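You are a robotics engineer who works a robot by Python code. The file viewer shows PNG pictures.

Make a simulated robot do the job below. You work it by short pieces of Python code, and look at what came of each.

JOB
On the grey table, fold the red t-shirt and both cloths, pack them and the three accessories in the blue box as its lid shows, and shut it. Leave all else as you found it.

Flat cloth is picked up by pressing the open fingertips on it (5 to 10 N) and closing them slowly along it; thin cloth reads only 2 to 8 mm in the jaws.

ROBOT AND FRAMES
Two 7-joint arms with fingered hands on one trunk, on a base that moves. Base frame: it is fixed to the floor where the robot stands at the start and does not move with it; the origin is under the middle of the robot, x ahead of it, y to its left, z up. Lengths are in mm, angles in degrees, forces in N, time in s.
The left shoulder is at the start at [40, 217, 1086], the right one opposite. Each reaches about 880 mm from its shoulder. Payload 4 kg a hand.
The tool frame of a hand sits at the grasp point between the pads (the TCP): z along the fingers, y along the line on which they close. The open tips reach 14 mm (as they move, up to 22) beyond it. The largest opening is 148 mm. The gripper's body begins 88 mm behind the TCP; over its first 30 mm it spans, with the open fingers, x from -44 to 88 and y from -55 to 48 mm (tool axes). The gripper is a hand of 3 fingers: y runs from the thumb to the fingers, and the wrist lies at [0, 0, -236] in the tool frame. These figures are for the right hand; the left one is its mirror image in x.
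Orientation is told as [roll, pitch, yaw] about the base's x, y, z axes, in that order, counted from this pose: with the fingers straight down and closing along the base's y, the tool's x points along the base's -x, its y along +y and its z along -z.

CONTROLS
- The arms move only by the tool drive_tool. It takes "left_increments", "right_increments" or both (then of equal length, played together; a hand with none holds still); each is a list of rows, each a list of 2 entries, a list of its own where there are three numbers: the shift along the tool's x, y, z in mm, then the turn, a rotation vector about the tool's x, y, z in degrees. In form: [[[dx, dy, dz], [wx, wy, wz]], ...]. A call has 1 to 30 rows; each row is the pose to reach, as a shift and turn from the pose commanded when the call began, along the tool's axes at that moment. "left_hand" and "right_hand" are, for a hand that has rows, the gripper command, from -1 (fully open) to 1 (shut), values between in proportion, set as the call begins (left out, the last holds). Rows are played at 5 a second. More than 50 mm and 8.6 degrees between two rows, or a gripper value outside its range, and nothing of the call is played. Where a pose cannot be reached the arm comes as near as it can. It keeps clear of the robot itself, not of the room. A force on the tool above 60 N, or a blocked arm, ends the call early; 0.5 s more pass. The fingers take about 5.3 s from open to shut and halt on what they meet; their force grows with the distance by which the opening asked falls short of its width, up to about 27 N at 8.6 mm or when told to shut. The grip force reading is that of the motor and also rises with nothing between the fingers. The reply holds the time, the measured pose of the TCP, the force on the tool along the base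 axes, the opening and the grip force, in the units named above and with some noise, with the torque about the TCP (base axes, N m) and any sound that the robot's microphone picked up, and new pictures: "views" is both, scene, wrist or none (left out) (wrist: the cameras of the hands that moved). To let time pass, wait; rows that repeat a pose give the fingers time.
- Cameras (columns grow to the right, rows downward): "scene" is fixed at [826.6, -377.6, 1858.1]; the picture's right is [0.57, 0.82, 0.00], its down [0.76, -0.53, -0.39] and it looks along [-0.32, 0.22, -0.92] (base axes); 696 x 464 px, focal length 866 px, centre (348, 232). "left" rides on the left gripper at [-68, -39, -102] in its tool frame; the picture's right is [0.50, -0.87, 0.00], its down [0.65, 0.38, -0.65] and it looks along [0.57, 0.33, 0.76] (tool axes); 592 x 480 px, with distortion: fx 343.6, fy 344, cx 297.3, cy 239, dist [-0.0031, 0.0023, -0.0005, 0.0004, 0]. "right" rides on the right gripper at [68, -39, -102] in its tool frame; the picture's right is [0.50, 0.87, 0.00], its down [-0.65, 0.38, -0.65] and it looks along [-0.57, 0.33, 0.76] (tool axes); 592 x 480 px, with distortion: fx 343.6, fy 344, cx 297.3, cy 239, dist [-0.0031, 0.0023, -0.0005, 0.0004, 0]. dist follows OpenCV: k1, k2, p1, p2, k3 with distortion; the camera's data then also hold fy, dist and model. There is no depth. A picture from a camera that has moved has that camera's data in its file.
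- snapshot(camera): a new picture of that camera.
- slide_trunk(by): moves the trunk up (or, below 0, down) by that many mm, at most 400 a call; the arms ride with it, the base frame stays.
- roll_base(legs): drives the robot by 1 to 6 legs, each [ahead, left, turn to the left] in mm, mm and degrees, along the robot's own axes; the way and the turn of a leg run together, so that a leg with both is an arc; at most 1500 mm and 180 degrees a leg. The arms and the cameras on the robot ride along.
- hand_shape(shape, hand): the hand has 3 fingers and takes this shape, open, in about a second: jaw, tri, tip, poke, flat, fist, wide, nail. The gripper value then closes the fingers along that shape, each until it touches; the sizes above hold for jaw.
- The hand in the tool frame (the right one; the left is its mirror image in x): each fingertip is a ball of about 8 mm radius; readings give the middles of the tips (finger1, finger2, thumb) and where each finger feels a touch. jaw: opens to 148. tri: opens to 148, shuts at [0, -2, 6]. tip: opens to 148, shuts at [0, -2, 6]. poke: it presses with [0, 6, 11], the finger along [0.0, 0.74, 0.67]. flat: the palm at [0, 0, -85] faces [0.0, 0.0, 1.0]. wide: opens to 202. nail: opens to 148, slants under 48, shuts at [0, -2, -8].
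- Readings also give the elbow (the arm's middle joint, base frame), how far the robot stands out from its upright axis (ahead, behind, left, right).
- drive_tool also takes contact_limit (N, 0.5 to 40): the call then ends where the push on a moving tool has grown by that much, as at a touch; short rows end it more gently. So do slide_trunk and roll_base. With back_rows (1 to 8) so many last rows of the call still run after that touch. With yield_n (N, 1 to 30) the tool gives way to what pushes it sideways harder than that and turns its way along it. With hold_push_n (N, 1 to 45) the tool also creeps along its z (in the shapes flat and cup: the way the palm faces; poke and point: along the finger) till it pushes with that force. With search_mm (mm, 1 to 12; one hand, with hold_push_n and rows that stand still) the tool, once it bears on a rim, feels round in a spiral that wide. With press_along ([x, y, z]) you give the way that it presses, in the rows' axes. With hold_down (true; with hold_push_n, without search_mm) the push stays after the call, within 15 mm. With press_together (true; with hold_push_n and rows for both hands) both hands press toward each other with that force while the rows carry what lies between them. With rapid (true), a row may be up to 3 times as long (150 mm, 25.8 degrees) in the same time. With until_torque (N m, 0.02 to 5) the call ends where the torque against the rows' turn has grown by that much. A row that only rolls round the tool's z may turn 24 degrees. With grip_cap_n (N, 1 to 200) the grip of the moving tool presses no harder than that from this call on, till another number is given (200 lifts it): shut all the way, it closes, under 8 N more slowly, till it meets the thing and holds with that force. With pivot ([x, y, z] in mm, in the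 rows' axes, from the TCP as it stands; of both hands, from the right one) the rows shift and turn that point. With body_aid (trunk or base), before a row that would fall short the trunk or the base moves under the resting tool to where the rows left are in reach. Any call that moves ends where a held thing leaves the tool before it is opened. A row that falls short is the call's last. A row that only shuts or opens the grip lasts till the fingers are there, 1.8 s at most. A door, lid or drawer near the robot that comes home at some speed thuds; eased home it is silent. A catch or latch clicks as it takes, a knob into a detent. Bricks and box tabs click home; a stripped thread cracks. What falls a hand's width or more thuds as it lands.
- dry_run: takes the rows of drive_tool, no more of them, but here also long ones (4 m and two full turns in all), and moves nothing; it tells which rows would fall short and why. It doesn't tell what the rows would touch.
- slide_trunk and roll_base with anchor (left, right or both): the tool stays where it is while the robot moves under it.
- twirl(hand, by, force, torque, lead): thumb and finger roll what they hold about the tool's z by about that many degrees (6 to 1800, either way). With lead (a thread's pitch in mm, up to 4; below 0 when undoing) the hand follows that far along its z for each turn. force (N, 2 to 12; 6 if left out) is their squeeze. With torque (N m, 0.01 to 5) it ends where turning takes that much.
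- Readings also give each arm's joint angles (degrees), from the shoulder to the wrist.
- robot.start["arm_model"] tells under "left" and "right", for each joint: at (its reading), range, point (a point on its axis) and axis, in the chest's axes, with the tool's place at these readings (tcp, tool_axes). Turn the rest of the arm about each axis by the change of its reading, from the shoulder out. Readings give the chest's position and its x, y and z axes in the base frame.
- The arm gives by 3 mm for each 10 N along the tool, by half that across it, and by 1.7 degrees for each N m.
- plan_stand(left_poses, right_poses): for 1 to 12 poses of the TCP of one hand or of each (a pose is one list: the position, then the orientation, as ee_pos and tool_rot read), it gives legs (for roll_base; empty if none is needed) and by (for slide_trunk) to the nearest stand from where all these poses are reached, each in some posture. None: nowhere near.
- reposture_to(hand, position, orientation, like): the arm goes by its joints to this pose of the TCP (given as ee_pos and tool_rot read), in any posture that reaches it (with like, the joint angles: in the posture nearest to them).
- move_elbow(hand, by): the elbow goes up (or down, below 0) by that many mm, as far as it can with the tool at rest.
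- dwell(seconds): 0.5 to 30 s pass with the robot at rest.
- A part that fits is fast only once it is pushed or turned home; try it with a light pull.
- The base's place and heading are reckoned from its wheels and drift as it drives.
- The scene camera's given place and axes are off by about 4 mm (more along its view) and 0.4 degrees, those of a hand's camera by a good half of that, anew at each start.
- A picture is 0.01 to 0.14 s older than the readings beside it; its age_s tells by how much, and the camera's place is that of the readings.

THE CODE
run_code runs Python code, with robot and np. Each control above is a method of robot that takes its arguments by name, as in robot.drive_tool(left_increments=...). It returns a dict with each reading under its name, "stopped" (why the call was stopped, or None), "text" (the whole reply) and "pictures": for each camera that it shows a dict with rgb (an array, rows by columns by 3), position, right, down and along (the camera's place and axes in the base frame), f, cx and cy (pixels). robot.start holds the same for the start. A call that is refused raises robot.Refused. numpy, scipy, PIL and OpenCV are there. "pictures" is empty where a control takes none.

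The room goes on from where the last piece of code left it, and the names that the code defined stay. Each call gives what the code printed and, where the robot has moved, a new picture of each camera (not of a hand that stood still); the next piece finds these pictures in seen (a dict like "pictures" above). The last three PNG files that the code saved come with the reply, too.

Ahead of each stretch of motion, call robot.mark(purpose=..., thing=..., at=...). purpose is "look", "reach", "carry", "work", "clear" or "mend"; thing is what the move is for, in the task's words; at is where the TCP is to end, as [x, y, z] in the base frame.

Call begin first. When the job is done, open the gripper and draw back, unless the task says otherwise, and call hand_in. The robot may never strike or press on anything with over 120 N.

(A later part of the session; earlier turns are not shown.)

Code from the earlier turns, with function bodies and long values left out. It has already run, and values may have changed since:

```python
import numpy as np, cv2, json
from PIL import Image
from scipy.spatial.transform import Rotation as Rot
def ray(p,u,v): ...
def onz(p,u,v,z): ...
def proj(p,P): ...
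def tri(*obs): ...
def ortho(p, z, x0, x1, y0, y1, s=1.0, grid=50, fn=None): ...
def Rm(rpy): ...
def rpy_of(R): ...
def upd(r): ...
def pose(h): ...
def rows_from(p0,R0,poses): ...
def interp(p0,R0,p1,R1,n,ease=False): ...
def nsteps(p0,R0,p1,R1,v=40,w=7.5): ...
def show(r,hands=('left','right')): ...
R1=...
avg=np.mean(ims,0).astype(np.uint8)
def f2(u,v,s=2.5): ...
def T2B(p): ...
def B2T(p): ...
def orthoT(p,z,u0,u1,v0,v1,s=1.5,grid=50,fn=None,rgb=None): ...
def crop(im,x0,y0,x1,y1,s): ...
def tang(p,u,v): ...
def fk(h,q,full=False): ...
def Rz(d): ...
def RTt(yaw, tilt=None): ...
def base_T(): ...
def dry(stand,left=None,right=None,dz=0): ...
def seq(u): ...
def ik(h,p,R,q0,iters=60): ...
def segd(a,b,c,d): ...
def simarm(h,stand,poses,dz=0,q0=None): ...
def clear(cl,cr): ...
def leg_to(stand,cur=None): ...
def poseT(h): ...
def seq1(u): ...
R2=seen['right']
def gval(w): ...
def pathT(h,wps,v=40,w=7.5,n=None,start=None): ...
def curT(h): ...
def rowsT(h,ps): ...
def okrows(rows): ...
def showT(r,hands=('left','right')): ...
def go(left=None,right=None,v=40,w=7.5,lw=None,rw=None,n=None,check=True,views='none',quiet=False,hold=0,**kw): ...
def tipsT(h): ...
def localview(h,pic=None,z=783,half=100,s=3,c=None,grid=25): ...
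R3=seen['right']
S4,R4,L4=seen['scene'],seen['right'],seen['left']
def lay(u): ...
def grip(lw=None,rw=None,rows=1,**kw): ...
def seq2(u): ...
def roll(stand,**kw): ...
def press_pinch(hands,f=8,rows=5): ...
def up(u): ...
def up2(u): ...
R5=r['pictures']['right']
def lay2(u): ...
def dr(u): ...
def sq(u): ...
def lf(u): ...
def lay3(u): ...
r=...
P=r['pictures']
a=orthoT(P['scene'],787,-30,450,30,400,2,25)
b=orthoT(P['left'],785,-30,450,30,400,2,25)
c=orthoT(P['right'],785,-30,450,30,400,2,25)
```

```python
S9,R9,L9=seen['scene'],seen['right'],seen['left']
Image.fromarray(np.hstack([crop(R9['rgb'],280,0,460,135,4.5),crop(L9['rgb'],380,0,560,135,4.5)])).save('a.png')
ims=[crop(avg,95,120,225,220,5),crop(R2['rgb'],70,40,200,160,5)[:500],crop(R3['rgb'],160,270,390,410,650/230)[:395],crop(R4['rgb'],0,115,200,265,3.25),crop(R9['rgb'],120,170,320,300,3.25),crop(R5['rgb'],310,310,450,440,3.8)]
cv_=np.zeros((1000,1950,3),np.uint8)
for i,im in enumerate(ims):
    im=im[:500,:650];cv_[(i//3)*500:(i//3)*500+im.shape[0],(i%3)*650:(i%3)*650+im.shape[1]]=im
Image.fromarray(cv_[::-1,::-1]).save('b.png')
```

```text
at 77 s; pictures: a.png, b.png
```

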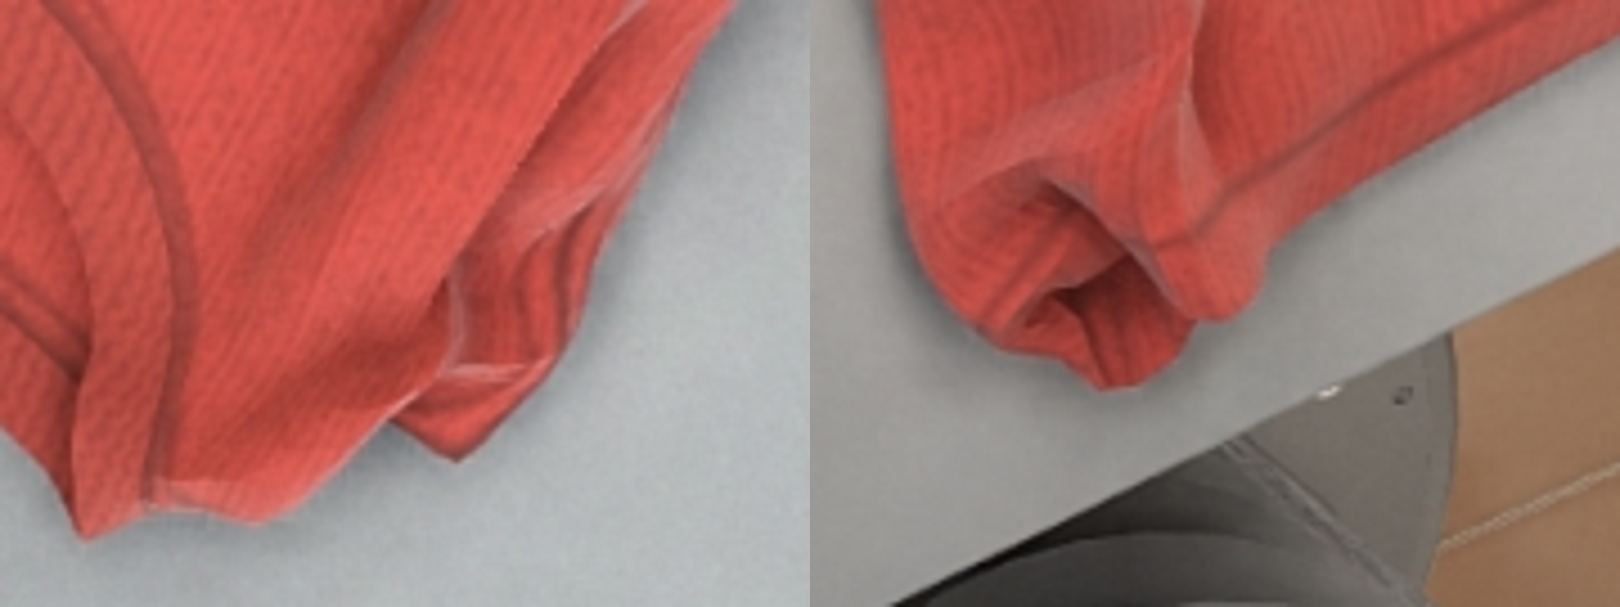

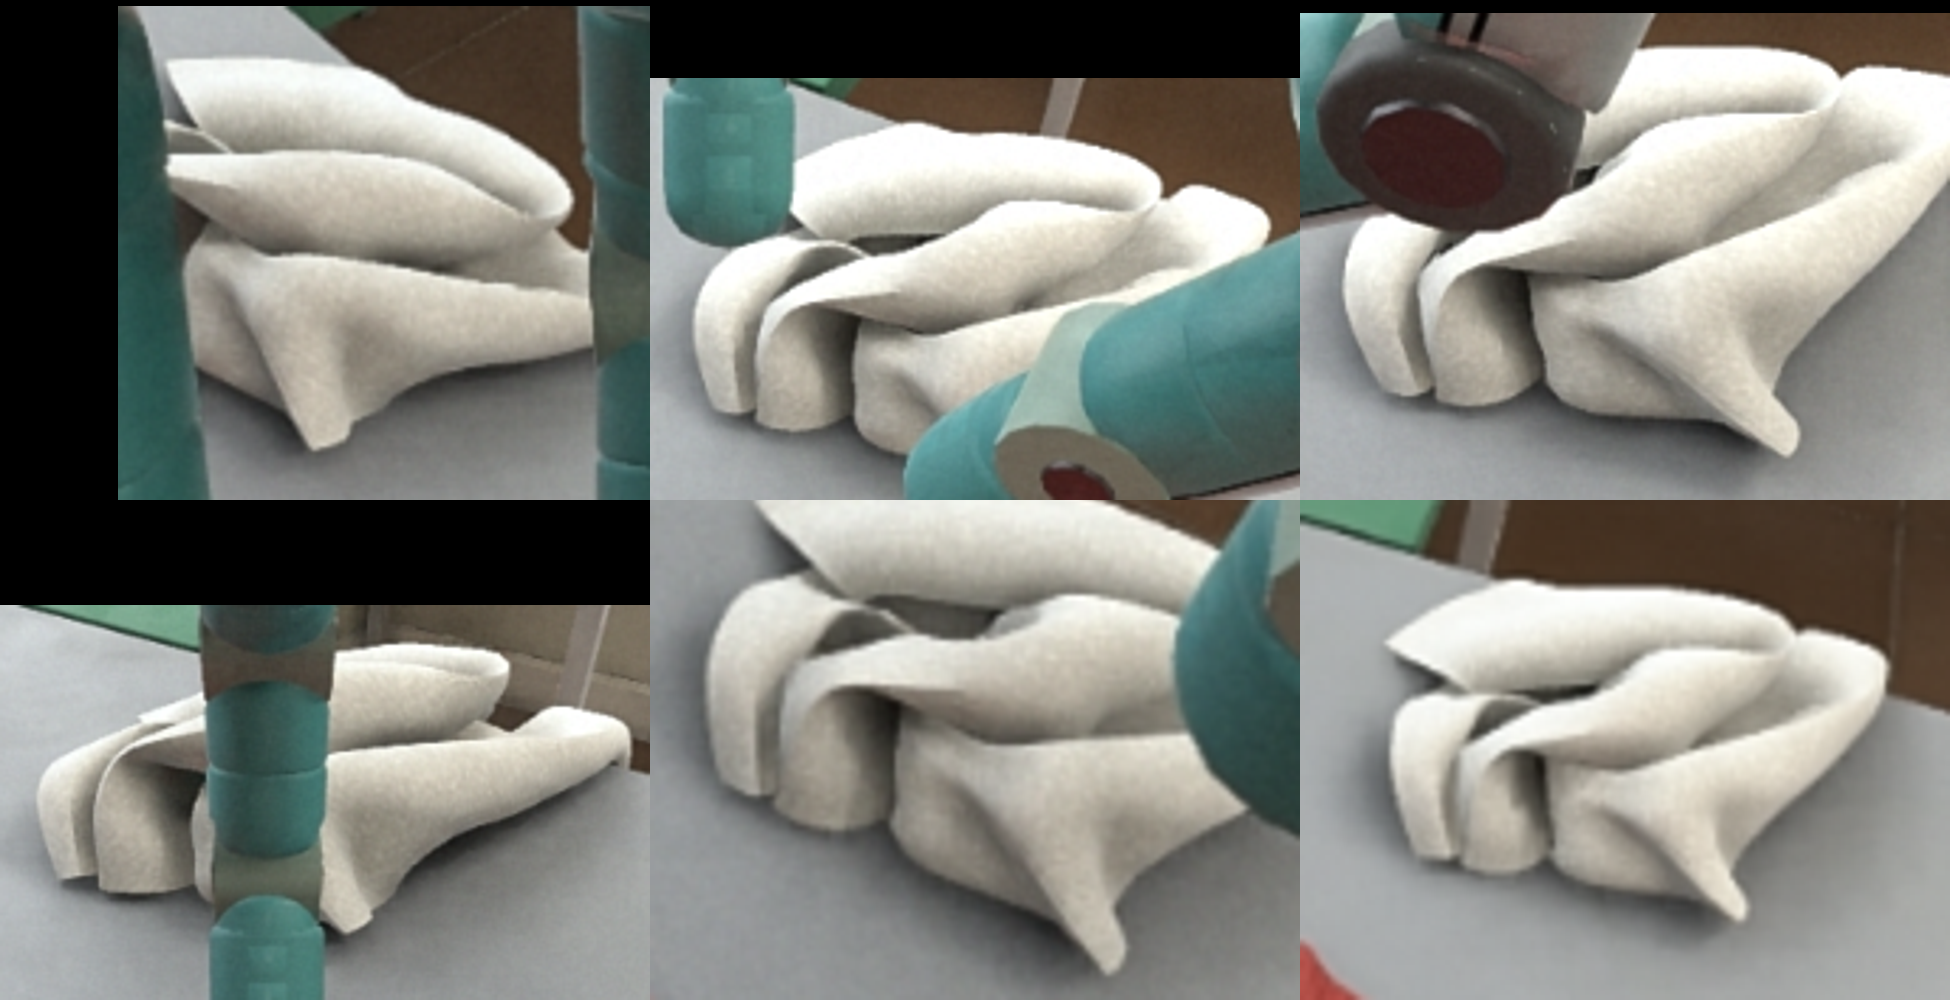

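```python
def RH(h,fwd=0,out=7,yaw=90):
    s=1 if h=='left' else -1
    return Rot.from_rotvec(np.radians([0,-fwd,0])).as_matrix()@RTt(yaw,[-s*out,0,0])
print(RH('left',30)@[0,0,1],RH('right',30)@[0,0,1])
def half(h):
    v=265 if h=='left' else 130
    return [([208,v,860],RH(h)),([208,v,800],RH(h)),([250,v-5,880],RH(h,15)),([450,v-105,1005],RH(h,50)),([380,v-105,920],RH(h,52)),([270,v-105,815],RH(h,35))]
for stand in [(-320,170,0),(-300,170,0),(-300,200,0)]:
    print(stand,dry(stand,left=[([150,330,930],RTt(45))]+half('left'),right=[([300,50,930],RTt(45))]+half('right')))
    l=simarm('left',stand,half('left'));rr=simarm('right',stand,half('right'))
    print('clear',[int(clear(a[2],b[2])) for a,b in zip(l,rr)],'err',[int(a[1]) for a in l],[int(a[1]) for a in rr],[a[2][1].round() for a in l])
def fl(u,v): return (591.5-u,479.5-v)
X,e=tri((R1,*fl(365+172/9,255+300/9)),(R4,187.5,195));print(B2T(X),e)
X,e=tri((R1,*fl(365+815/9,255+800/9)),(R4,49,128.5),(R2,108,44.5),(R3,265,293.5),(R5,343,266));print('nose',B2T(X),e)
X,e=tri((R1,*fl(365+1075/9,255+345/9)),(R3,167,360),(R9,130,254));print('right lobe',B2T(X),e)
```

```text
[ 0.5 -0.1 -0.9] [ 0.5  0.1 -0.9]
(-320, 170, 0) every row is in reach
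clear [135, 135, 135, 135, 134, 135] err [0, 0, 0, 0, 0, 0] [0, 0, 0, 0, 0, 0] [array([  61.,  531., 1089.]), array([  60.,  530., 1052.]), array([  59.,  536., 1096.]), array([  88.,  397., 1122.]), array([  85.,  444., 1090.]), array([  81.,  459., 1052.])]
(-300, 170, 0) every row is in reach
clear [135, 135, 135, 135, 134, 135] err [0, 0, 0, 0, 0, 0] [0, 0, 0, 0, 0, 0] [array([  77.,  540., 1087.]), array([  75.,  539., 1049.]), array([  75.,  544., 1096.]), array([ 107.,  413., 1124.]), array([ 104.,  449., 1105.]), array([ 102.,  460., 1066.])]
(-300, 200, 0) every row is in reach
clear [135, 135, 135, 135, 134, 135] err [0, 0, 0, 0, 0, 0] [0, 0, 0, 0, 0, 0] [array([  87.,  545., 1086.]), array([  85.,  544., 1048.]), array([  86.,  548., 1097.]), array([ 108.,  414., 1126.]), array([ 108.,  451., 1104.]), array([ 106.,  461., 1064.])]
[473.2 295.8 842. ] [10.7, 10.7]
nose [490.5 182.4 769.8] [14.3, 11.3, 11.9, 20.6, 56.1]
right lobe [616.6 164.9 778.3] [1.3, 0.1, 1.4]
at 77 s; pictures: scene
```

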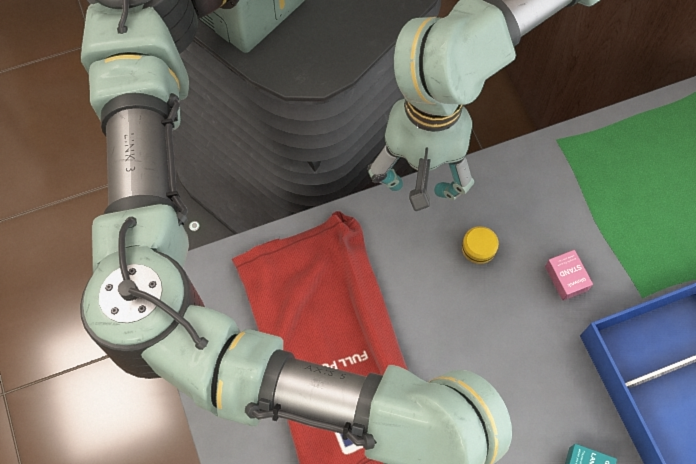

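```python
print(base_T(),poseT('left')[0],poseT('right')[0])
robot.mark(purpose='reach',thing='red t-shirt',at=T2B([208,130,803]).tolist())
r=roll((-310,175,0))
S10=r['pictures']['scene']
orthoT(S10,790,-30,450,30,400,2.2,25,fn='a.png');
```

```text
[-294.1  285.9   28. ] [ 69.9 360.3 929.7] [390.1 230.3 930.4]
t 78.9 stopped: None
  left [ 46.7  69.5 930. ] [  0.3   0.1 -27.4] F [ 0.2 -0.8 -0.9] w 45.1 g 0.1 q [ 106.   -3.  -92.  102. -106.  102.  -46.] elb [  76.  348. 1189.]
  right [ 270.1 -194.2  930.1] [  0.   -0.1 -27.7] F [ 0.1  0.6 -0.9] w 45.6 g 0.1 q [ 100.   46.  -92.   71. -127.  120.  102.] elb [   3. -282. 1133.]
base [-311.9  168.5    0.5]
at 79 s; pictures: scene, right, left, a.png
```

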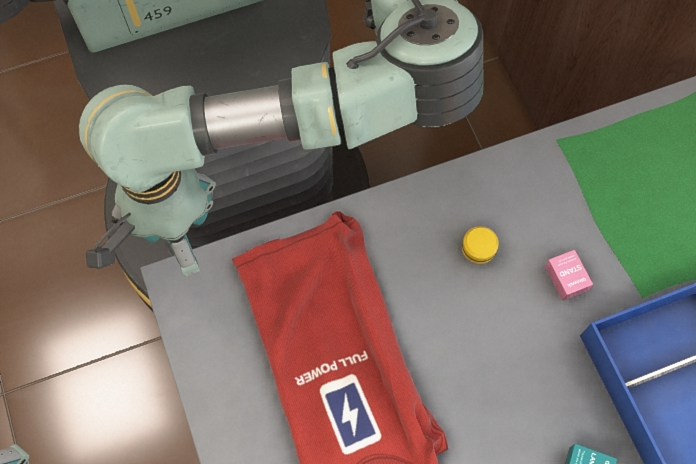

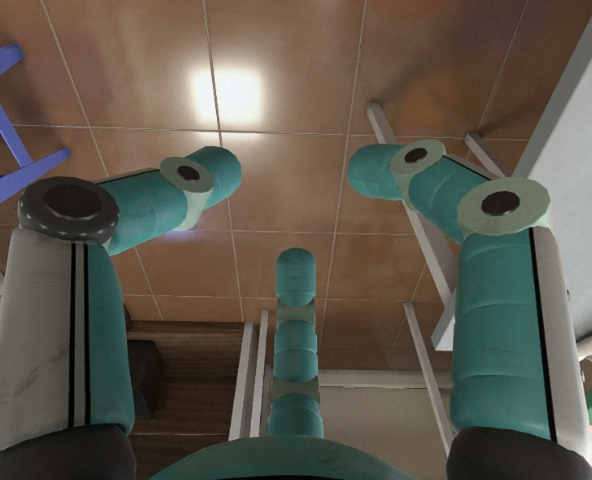

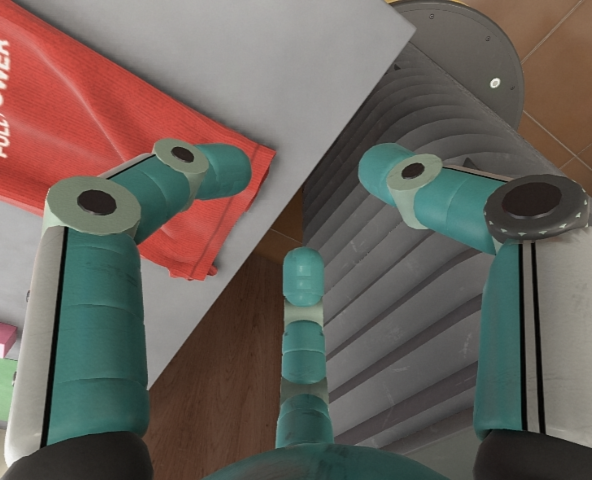

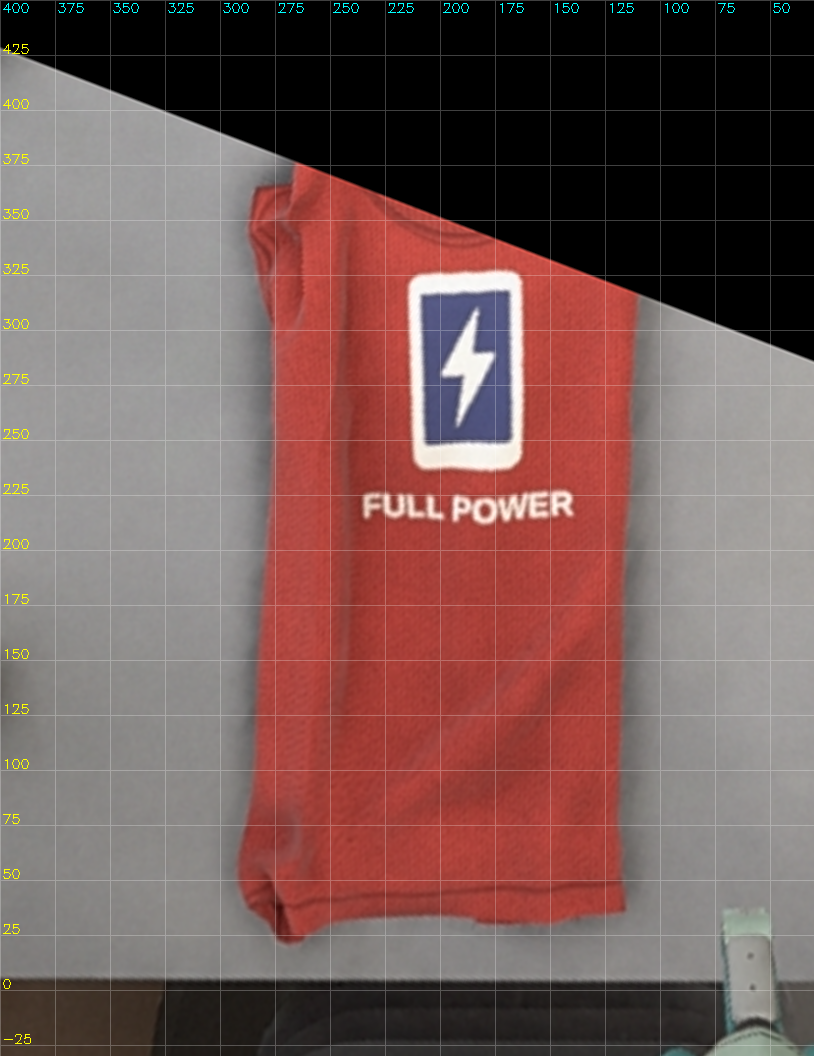

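```python
def RH(h,fwd=0,out=5):
    s=1 if h=='left' else -1
    return Rot.from_rotvec(np.radians([0,-fwd,0])).as_matrix()@RTt(90-30*s,[-s*out,0,0])
def half(h):
    v=267 if h=='left' else 126
    return [([213,v,860],RH(h)),([213,v,800],RH(h)),([250,v-5,880],RH(h,15)),([450,v-105,1005],RH(h,50)),([380,v-105,920],RH(h,52)),([270,v-105,815],RH(h,35))]
print(dry(None,left=[([150,270,930],RTt(25))]+half('left'),right=[([240,-20,930],RTt(50))]+half('right')))
robot.mark(purpose='reach',thing='red t-shirt',at=T2B([213,126,803]).tolist())
r=go(left=[([150,240,915],RTt(25)),([213,267,850],RH('left'))],right=[([245,-20,915],RTt(55)),([213,126,850],RH('right'))],lw=52,rw=52,v=35,w=8,views='both')
P=r['pictures']
Image.fromarray(np.hstack([localview('left',P['left'],z=790),localview('right',P['right'],z=790)])).save('a.png')
```

```text
every row is in reach
t 84.4 stopped: None
  left [213.2 267.4 849.4] [-2.3  4.6 59.9] F [-0.7 -0.3 -0.6] w 51.0 g 0.0 q [  93.   26.  -95.   92. -115.   98.    5.] elb [  66.  529. 1104.]
  right [213.3 126.3 849.4] [ -2.5  -4.2 120.1] F [ 0.7  0.3 -0.9] w 51.6 g 0.2 q [  94.   21.  -96.   90. -114.   96.   10.] elb [  82. -143. 1109.]
at 84 s; pictures: scene, right, left, a.png
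```

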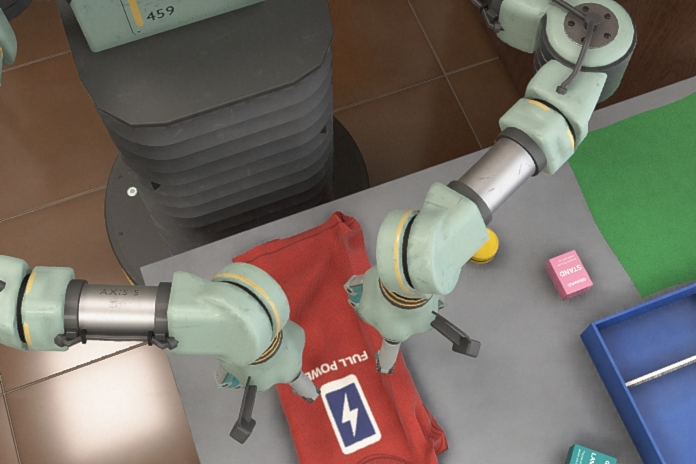

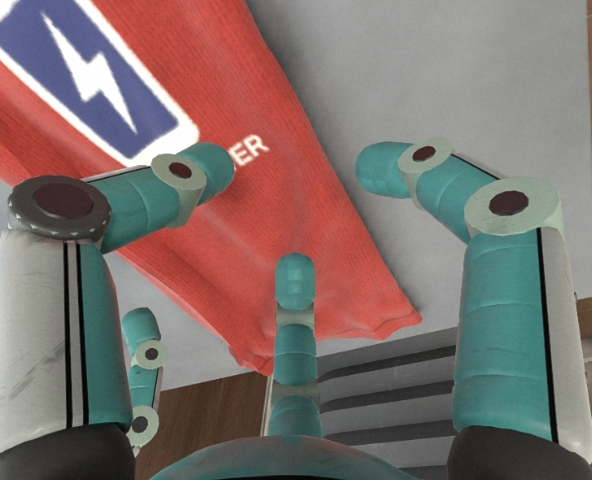

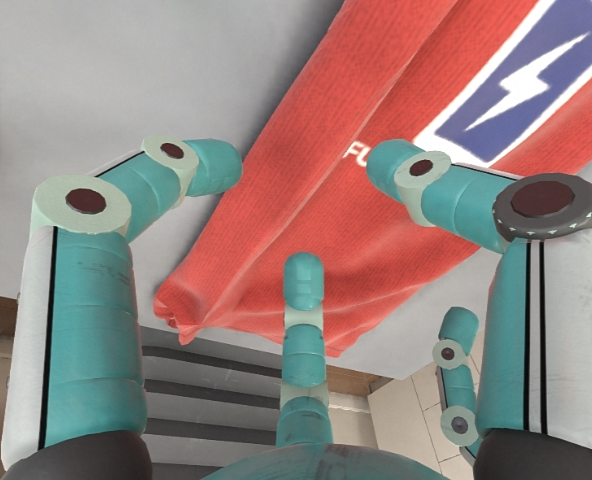

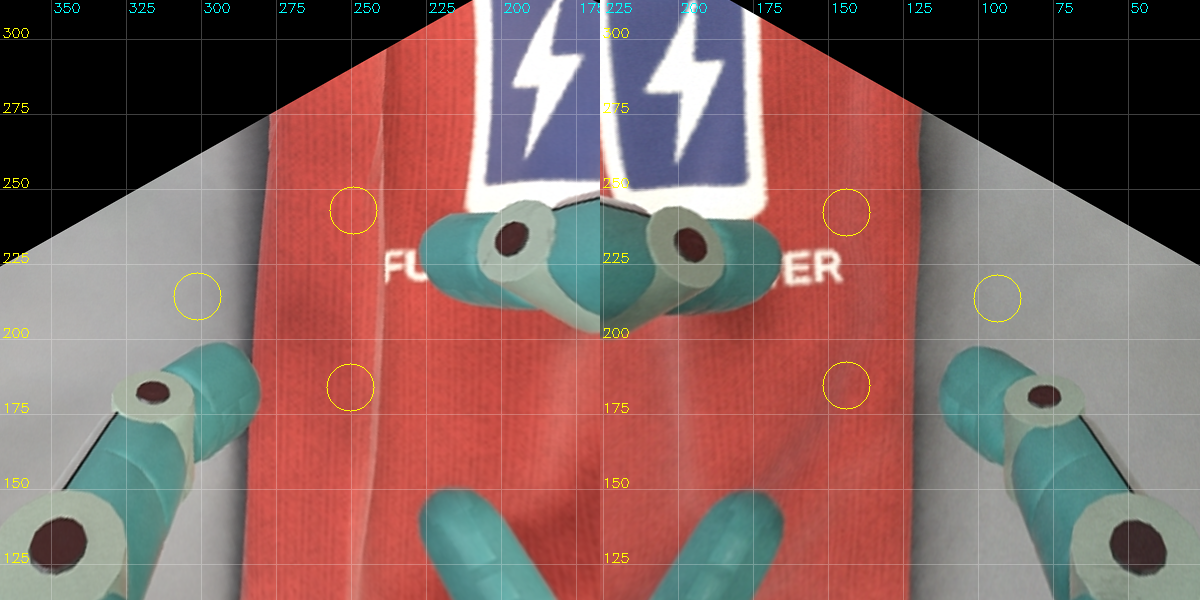

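```python
r=go(left=[([216,269,806],RH('left'))],right=[([216,132,806],RH('right'))],v=15)
robot.mark(purpose='work',thing='red t-shirt',at=T2B([216,132,798]).tolist())
r=press_pinch(['left','right'],rows=5)
```

```text
t 85.8 stopped: None
  left [215.6 269.5 805.5] [-2.3  4.6 59.9] F [-0.3 -1.1  0.1] w 51.0 g 0.1 q [  89.   26.  -96.   91. -117.   94.    6.] elb [  67.  527. 1077.]
  right [216.4 132.6 805.1] [ -2.4  -4.2 120. ] F [ 0.8  0.2 -1.1] w 51.6 g 0.1 q [  90.   20.  -98.   88. -116.   93.   11.] elb [  85. -134. 1081.]
t 87.5 stopped: None
  left [215.8 269.2 797.4] [-2.4  4.2 60. ] F [-1.1  2.   9.7] w 51.6 g 0.0 q [  88.   25.  -96.   90. -118.   94.    6.] elb [  67.  525. 1071.]
  right [216.4 133.8 797. ] [ -2.5  -4.  120.1] F [ 0.3 -0.8  8.5] w 52.7 g 0.1 q [  89.   19.  -98.   88. -117.   92.   11.] elb [  85. -131. 1075.]
t 91.7 stopped: None
  left [216.2 267.3 796.2] [-2.8  4.5 59.8] F [-1.5 -2.6  9.3] w 9.2 g 26.8 q [  88.   26.  -96.   91. -118.   93.    7.] elb [  67.  526. 1070.]
  right [216.9 135.  795.7] [ -2.9  -4.3 120.2] F [1.  1.4 6.6] w 10.5 g 26.9 q [  88.   20.  -98.   88. -117.   92.   12.] elb [  86. -132. 1074.]
[[[-6.7, 3.4, 6.6], [12.5, 5.3, 4.6], [-0.1, -10.8, 4.7]], [[4.8, 1.8, 5.9], [-12.1, 3.6, 3.7], [0.1, -13.6, 4.1]]]
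at 92 s; pictures: scene, right, left
```

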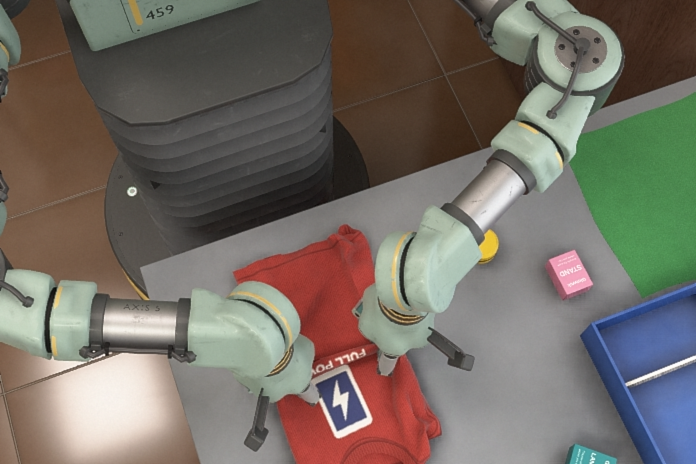

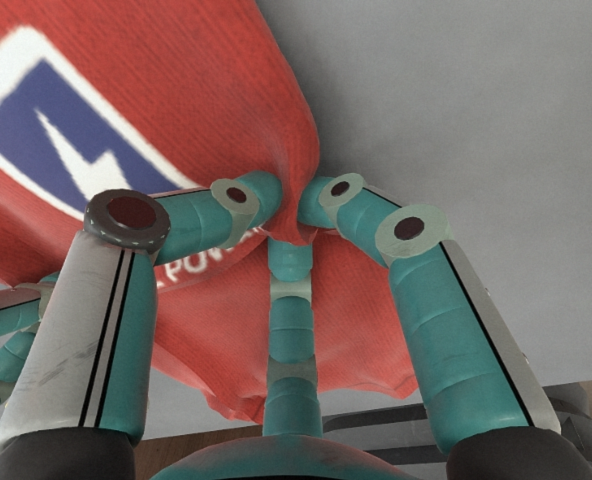

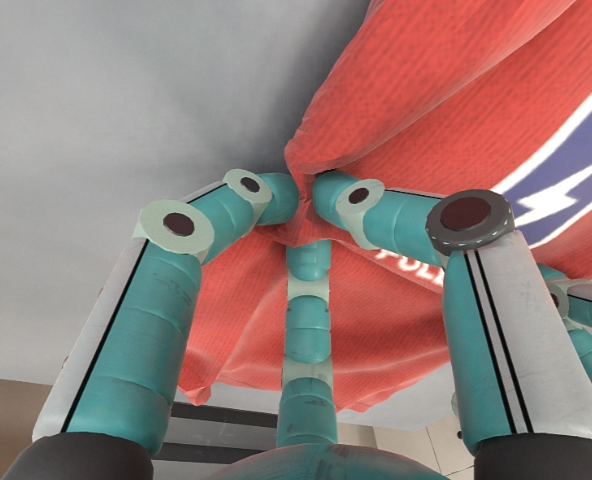

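```python
def hf(h):
    v=266 if h=='left' else 136
    return [([232,v,850],RH(h,8)),([295,v,945],RH(h,28)),([375,v-20,1012],RH(h,45))]
robot.mark(purpose='work',thing='red t-shirt',at=T2B([375,116,1012]).tolist())
r=go(left=hf('left'),right=hf('right'),v=18,w=5,views='both')
Image.fromarray(crop(r['pictures']['scene']['rgb'],180,200,520,464,3.5)).save('a.png')
```

```text
t 96.1 stopped: None
  left [ 375.2  246.  1006.6] [-42.  -17.3  64.6] F [ 1.   2.  -0.8] w 8.9 g 26.8 q [ 103.   23.  -93.   90. -143.   83.   17.] elb [  66.  509. 1162.]
  right [ 375.4  115.4 1006.4] [-41.9  17.4 115.2] F [ 0.8  0.7 -3. ] w 10.5 g 26.8 q [ 105.   22.  -96.   90. -141.   82.   20.] elb [  70. -149. 1173.]
at 96 s; pictures: scene, right, left, a.png
```

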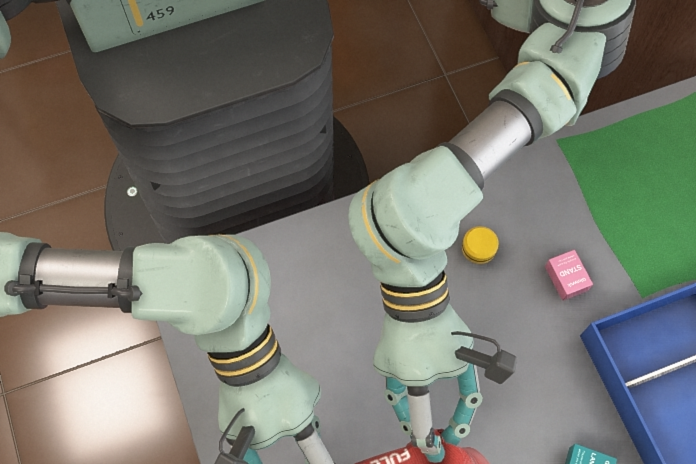

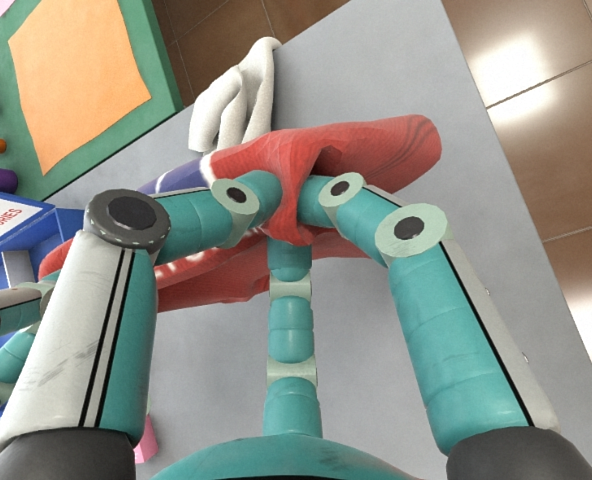

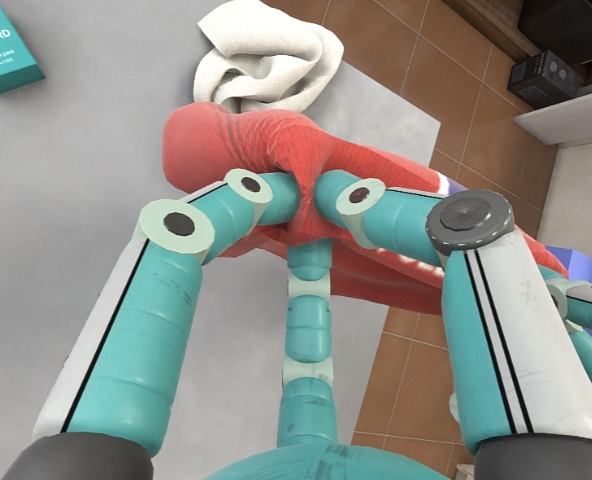

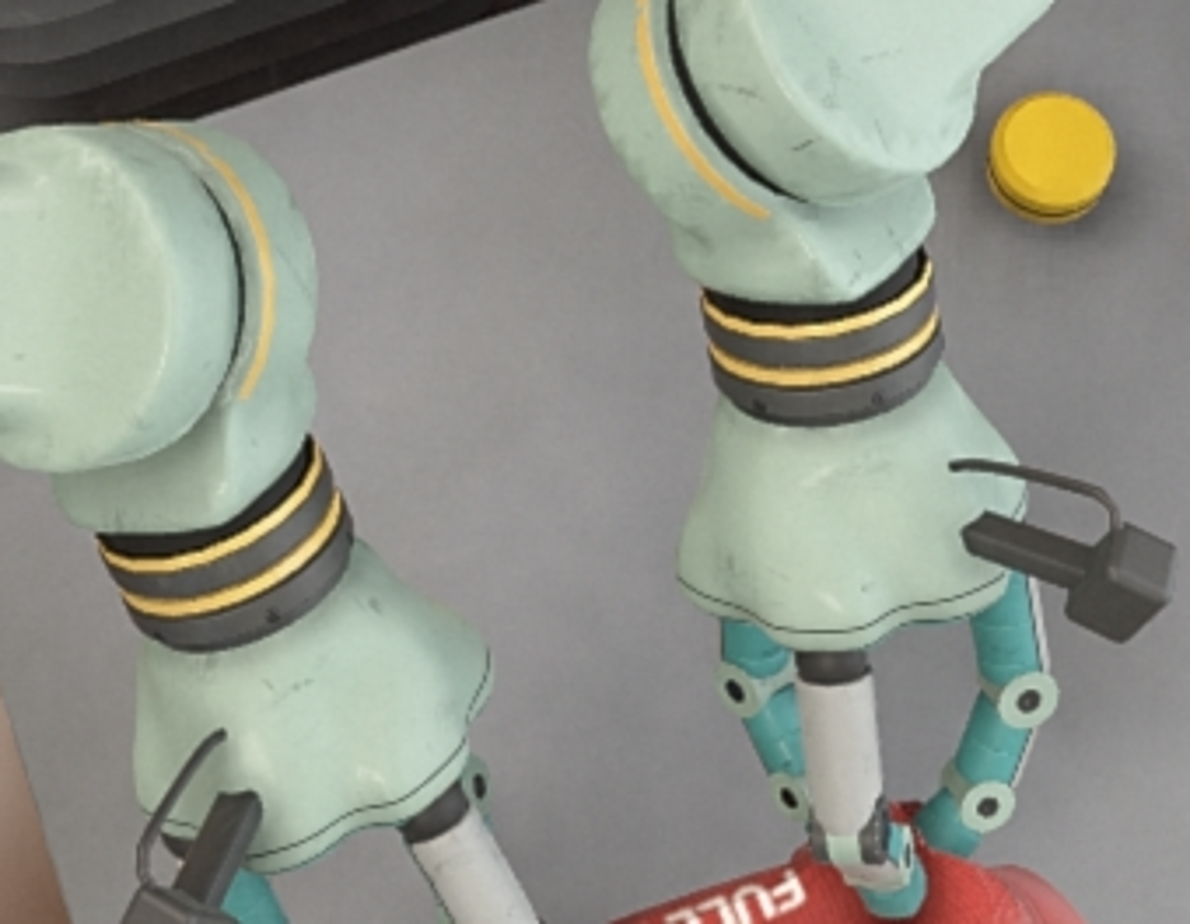

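```python
R11,L11=seen['right'],seen['left']
print(B2T(R11['position']),B2T(L11['position']))
for uv in [(441,150),(425,116),(390,193),(370,258),(268,298),(160,311),(210,152),(300,128)]:
    print('R',uv,[B2T(onz(R11,*uv,z)) for z in (810,860,900,950)])
for uv in [(163,130),(200,102),(185,192),(222,256),(332,295),(440,315),(440,175)]:
    print('L',uv,[B2T(onz(L11,*uv,z)) for z in (810,860,900,950)])
Image.fromarray(np.hstack([crop(R11['rgb'],130,20,460,330,2.6),crop(L11['rgb'],140,0,470,310,2.6)])[::-1,::-1]).save('a.png')
Image.fromarray(np.hstack([orthoT(L11,800,430,650,120,340,3.5,25),orthoT(R11,800,430,650,120,340,3.5,25)])).save('b.png')
```

```text
[ 354.8   68.  1124.3] [ 354.6  293.9 1123.5]
R (441, 150) [array([419.1,  52.2, 810. ]), array([408.9,  54.7, 860. ]), array([400.7,  56.7, 900. ]), array([390.5,  59.2, 950. ])]
R (425, 116) [array([451.6,  54.4, 810. ]), array([436.2,  56.6, 860. ]), array([423.9,  58.3, 900. ]), array([408.5,  60.5, 950. ])]
R (390, 193) [array([400.8, 102.7, 810. ]), array([393.5,  97.2, 860. ]), array([387.6,  92.8, 900. ]), array([380.3,  87.3, 950. ])]
R (370, 258) [array([351.4, 138.7, 810. ]), array([351.9, 127.4, 860. ]), array([352.4, 118.4, 900. ]), array([352.9, 107.2, 950. ])]
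R (268, 298) [array([343.9, 253.9, 810. ]), array([345.7, 224.4, 860. ]), array([347.1, 200.7, 900. ]), array([348.8, 171.1, 950. ])]
R (160, 311) [array([367.3, 404.9, 810. ]), array([365.3, 351.3, 860. ]), array([363.7, 308.4, 900. ]), array([361.8, 254.8, 950. ])]
R (210, 152) [array([517. , 270.2, 810. ]), array([491.2, 238. , 860. ]), array([470.6, 212.3, 900. ]), array([444.8, 180.1, 950. ])]
R (300, 128) [array([493.5, 162.5, 810. ]), array([471.4, 147.5, 860. ]), array([453.8, 135.4, 900. ]), array([431.7, 120.4, 950. ])]
L (163, 130) [array([437.6, 307.8, 810. ]), array([424.4, 305.5, 860. ]), array([413.8, 303.8, 900. ]), array([400.6, 301.6, 950. ])]
L (200, 102) [array([474. , 288.1, 810. ]), array([455., 289., 860.]), array([439.7, 289.7, 900. ]), array([420.7, 290.7, 950. ])]
L (185, 192) [array([394.9, 274.5, 810. ]), array([388.5, 277.6, 860. ]), array([383.3, 280. , 900. ]), array([376.9, 283.1, 950. ])]
L (222, 256) [array([351.9, 225.8, 810. ]), array([352.3, 236.7, 860. ]), array([352.7, 245.4, 900. ]), array([353.1, 256.2, 950. ])]
L (332, 295) [array([347.7, 102.7, 810. ]), array([348.8, 133.2, 860. ]), array([349.7, 157.6, 900. ]), array([350.8, 188.1, 950. ])]
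L (440, 315) [array([363.4, -53.3, 810. ]), array([362. ,   2.1, 860. ]), array([360.9,  46.4, 900. ]), array([359.5, 101.7, 950. ])]
L (440, 175) [array([524. ,   6.2, 810. ]), array([497. ,  52.1, 860. ]), array([475.4,  88.8, 900. ]), array([448.4, 134.7, 950. ])]
at 96 s; pictures: a.png, b.png
```

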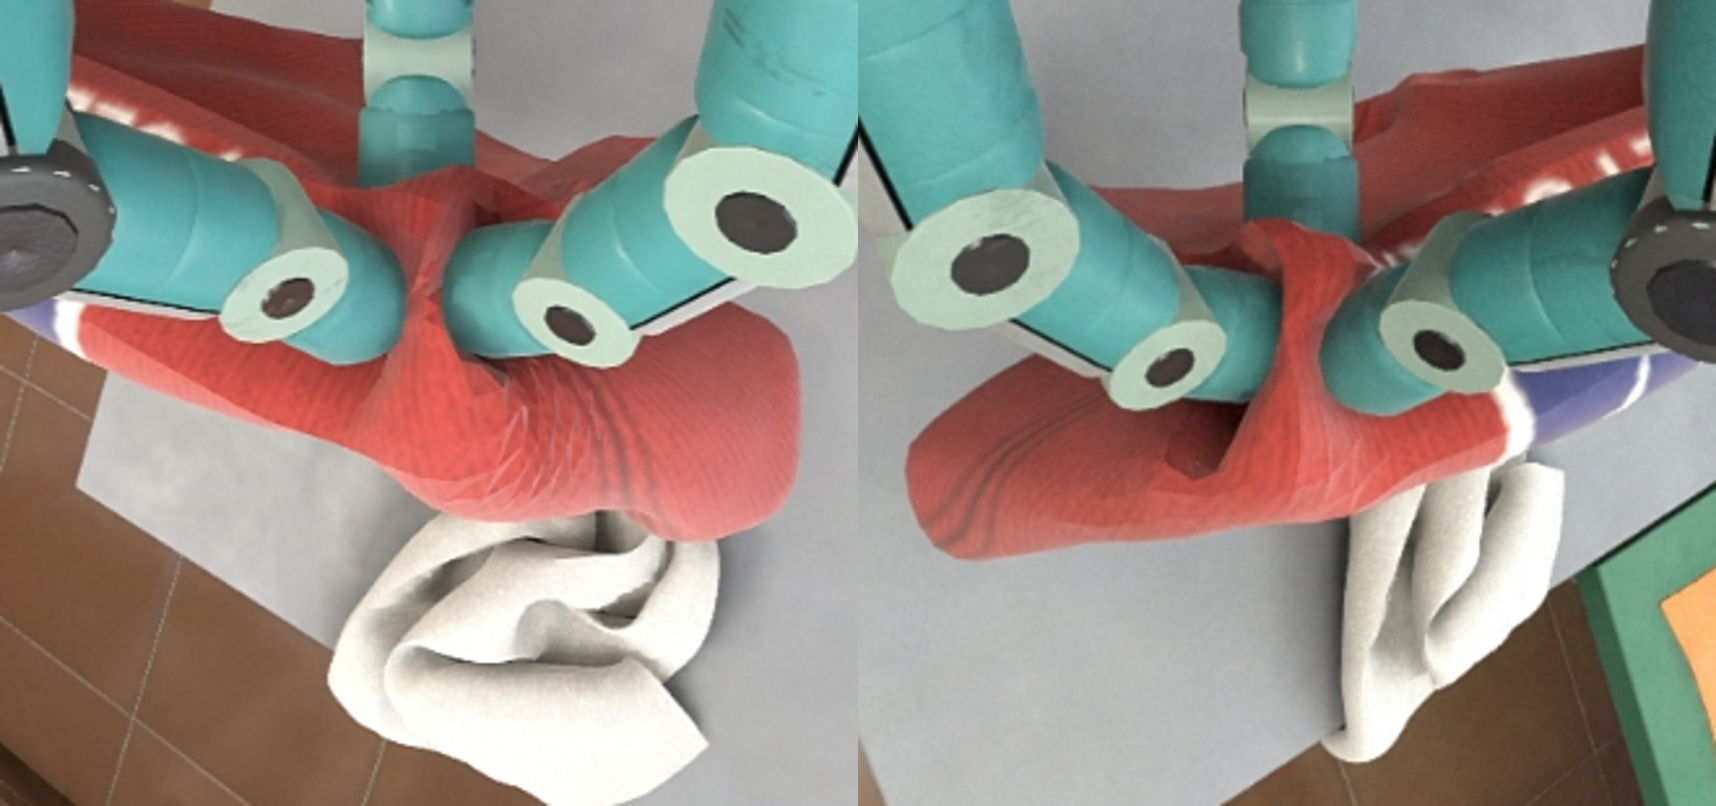

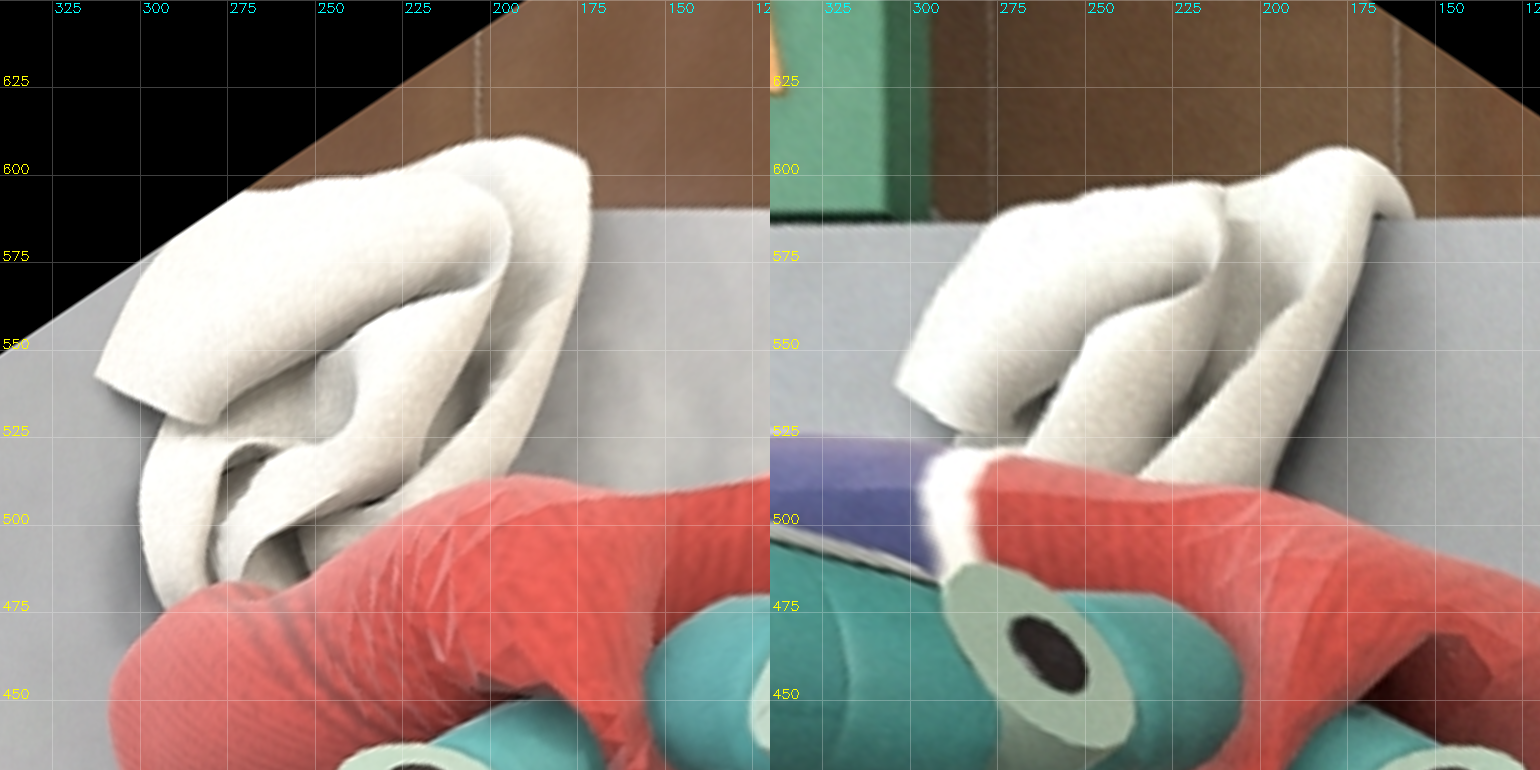

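```python
def bk(h):
    v=250 if h=='left' else 120
    return [([72,v,1015],RH(h,0))]
robot.mark(purpose='mend',thing='red t-shirt',at=T2B([72,120,1015]).tolist())
r=go(left=bk('left'),right=bk('right'),v=20,w=5,views='both')
Image.fromarray(crop(r['pictures']['scene']['rgb'],130,130,470,400,3.5)).save('a.png')
```

```text
t 100.4 stopped: None
  left [  72.2  250.  1013.4] [-2.6  4.  59.9] F [ 0.  -1.3 -0.6] w 8.6 g 27.3 q [ 110.   29.  -82.  117. -104.  112.   23.] elb [  38.  543. 1206.]
  right [  71.6  119.2 1013.6] [ -2.6  -4.1 120.1] F [ 0.8  0.6 -1.2] w 10.5 g 27.2 q [ 111.   27.  -84.  116. -102.  110.   26.] elb [  46. -177. 1214.]
at 100 s; pictures: scene, right, left, a.png
```

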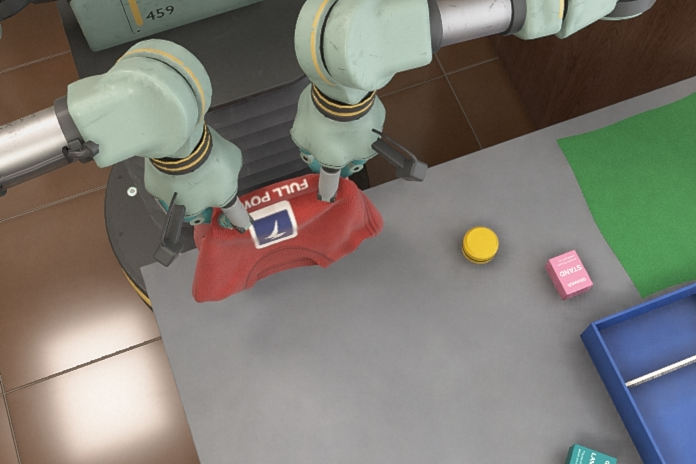

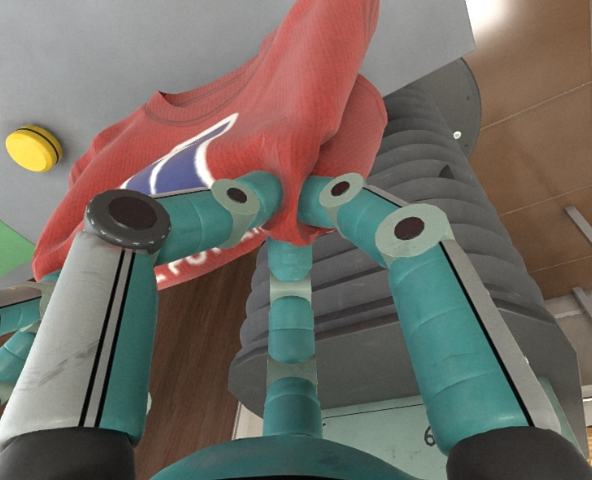

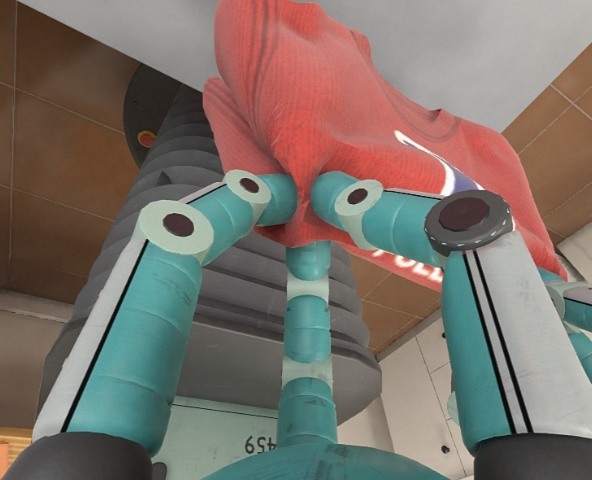

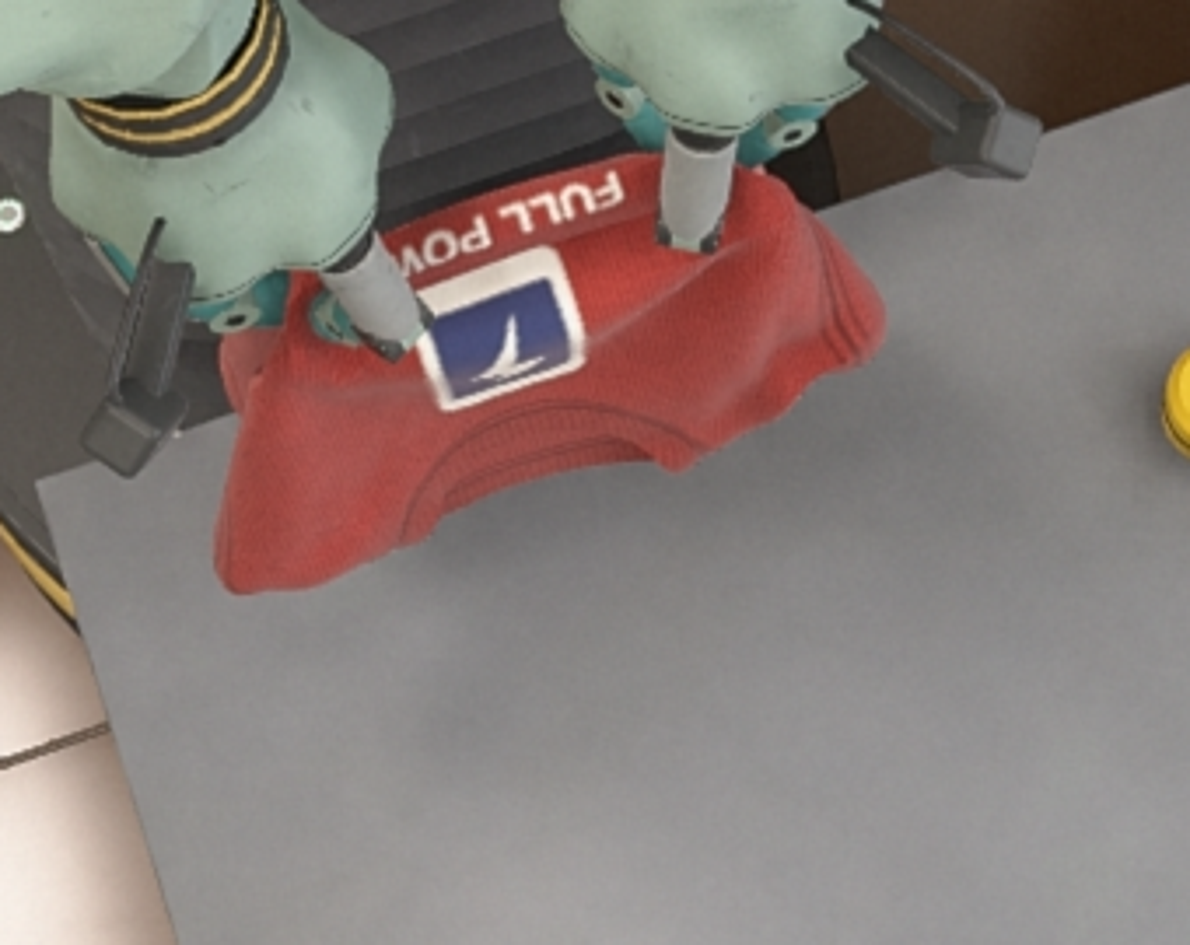

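```python
S12,R12,L12=seen['scene'],seen['right'],seen['left']
X,e=tri((S12,324,264.5),(R12,159,91));print('collar tip L',B2T(X),e)
X,e=tri((S12,324,264.5),(L12,368,38));print('collar tip L',B2T(X),e)
X,e=tri((S12,248,284),(L12,441,109));print('collar tip R',B2T(X),e)
for uv in [(195,297),(383,220),(194,232)]: print([B2T(onz(S12,*uv,z)) for z in (820,860)])
for uv in [(386,120),(360,75)]: print('Rhem',[B2T(onz(R12,*uv,z)) for z in (820,860)])
for uv in [(204,95)]: print('Lhem',[B2T(onz(L12,*uv,z)) for z in (820,860)])
```

```text
collar tip L [118.9 217.5 872.5] [1.2, 1.2]
collar tip L [122.1 218.1 880.5] [1.7, 1.7]
collar tip R [106.3 125.8 853.9] [4.9, 4.9]
[array([ 81.2,  56.7, 820. ]), array([ 96.4,  58.8, 860. ])]
[array([ 68.1, 317.5, 820. ]), array([ 83.8, 309.6, 860. ])]
[array([ -4.5,  81.7, 820. ]), array([ 14. ,  82.9, 860. ])]
Rhem [array([  0.7,  88.2, 820. ]), array([ 19.7,  86. , 860. ])]
Rhem [array([ 45.5,  93.3, 820. ]), array([ 58.4,  90.4, 860. ])]
Lhem [array([ 19.9, 292.3, 820. ]), array([ 36.3, 293. , 860. ])]
at 100 s; pictures: none, as the robot has not moved
```

```python
def ld(h):
    v=250 if h=='left' else 120
    return [([38,v,995],RH(h,-30)),([85,v,955],RH(h,-32)),([135,v,912],RH(h,-30))]
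robot.mark(purpose='mend',thing='red t-shirt',at=T2B([225,120,820]).tolist())
r=go(left=ld('left'),right=ld('right'),v=15,w=5,views='both')
Image.fromarray(crop(r['pictures']['scene']['rgb'],130,130,470,400,3.5)).save('a.png')
```

```text
t 104.5 stopped: None
  left [135.8 250.2 911. ] [24.4 18.2 65.5] F [ 0.7 -2.3 -1.2] w 8.6 g 27.0 q [ 97.  20. -97.  80. -96. 121. -10.] elb [  76.  492. 1129.]
  right [135.8 119.3 910.8] [ 24.6 -17.9 114.9] F [ 0.7 -0.   0.8] w 10.8 g 27.3 q [ 98.  19. -98.  80. -94. 119.  -8.] elb [  84. -126. 1133.]
at 105 s; pictures: scene, right, left, a.png
```

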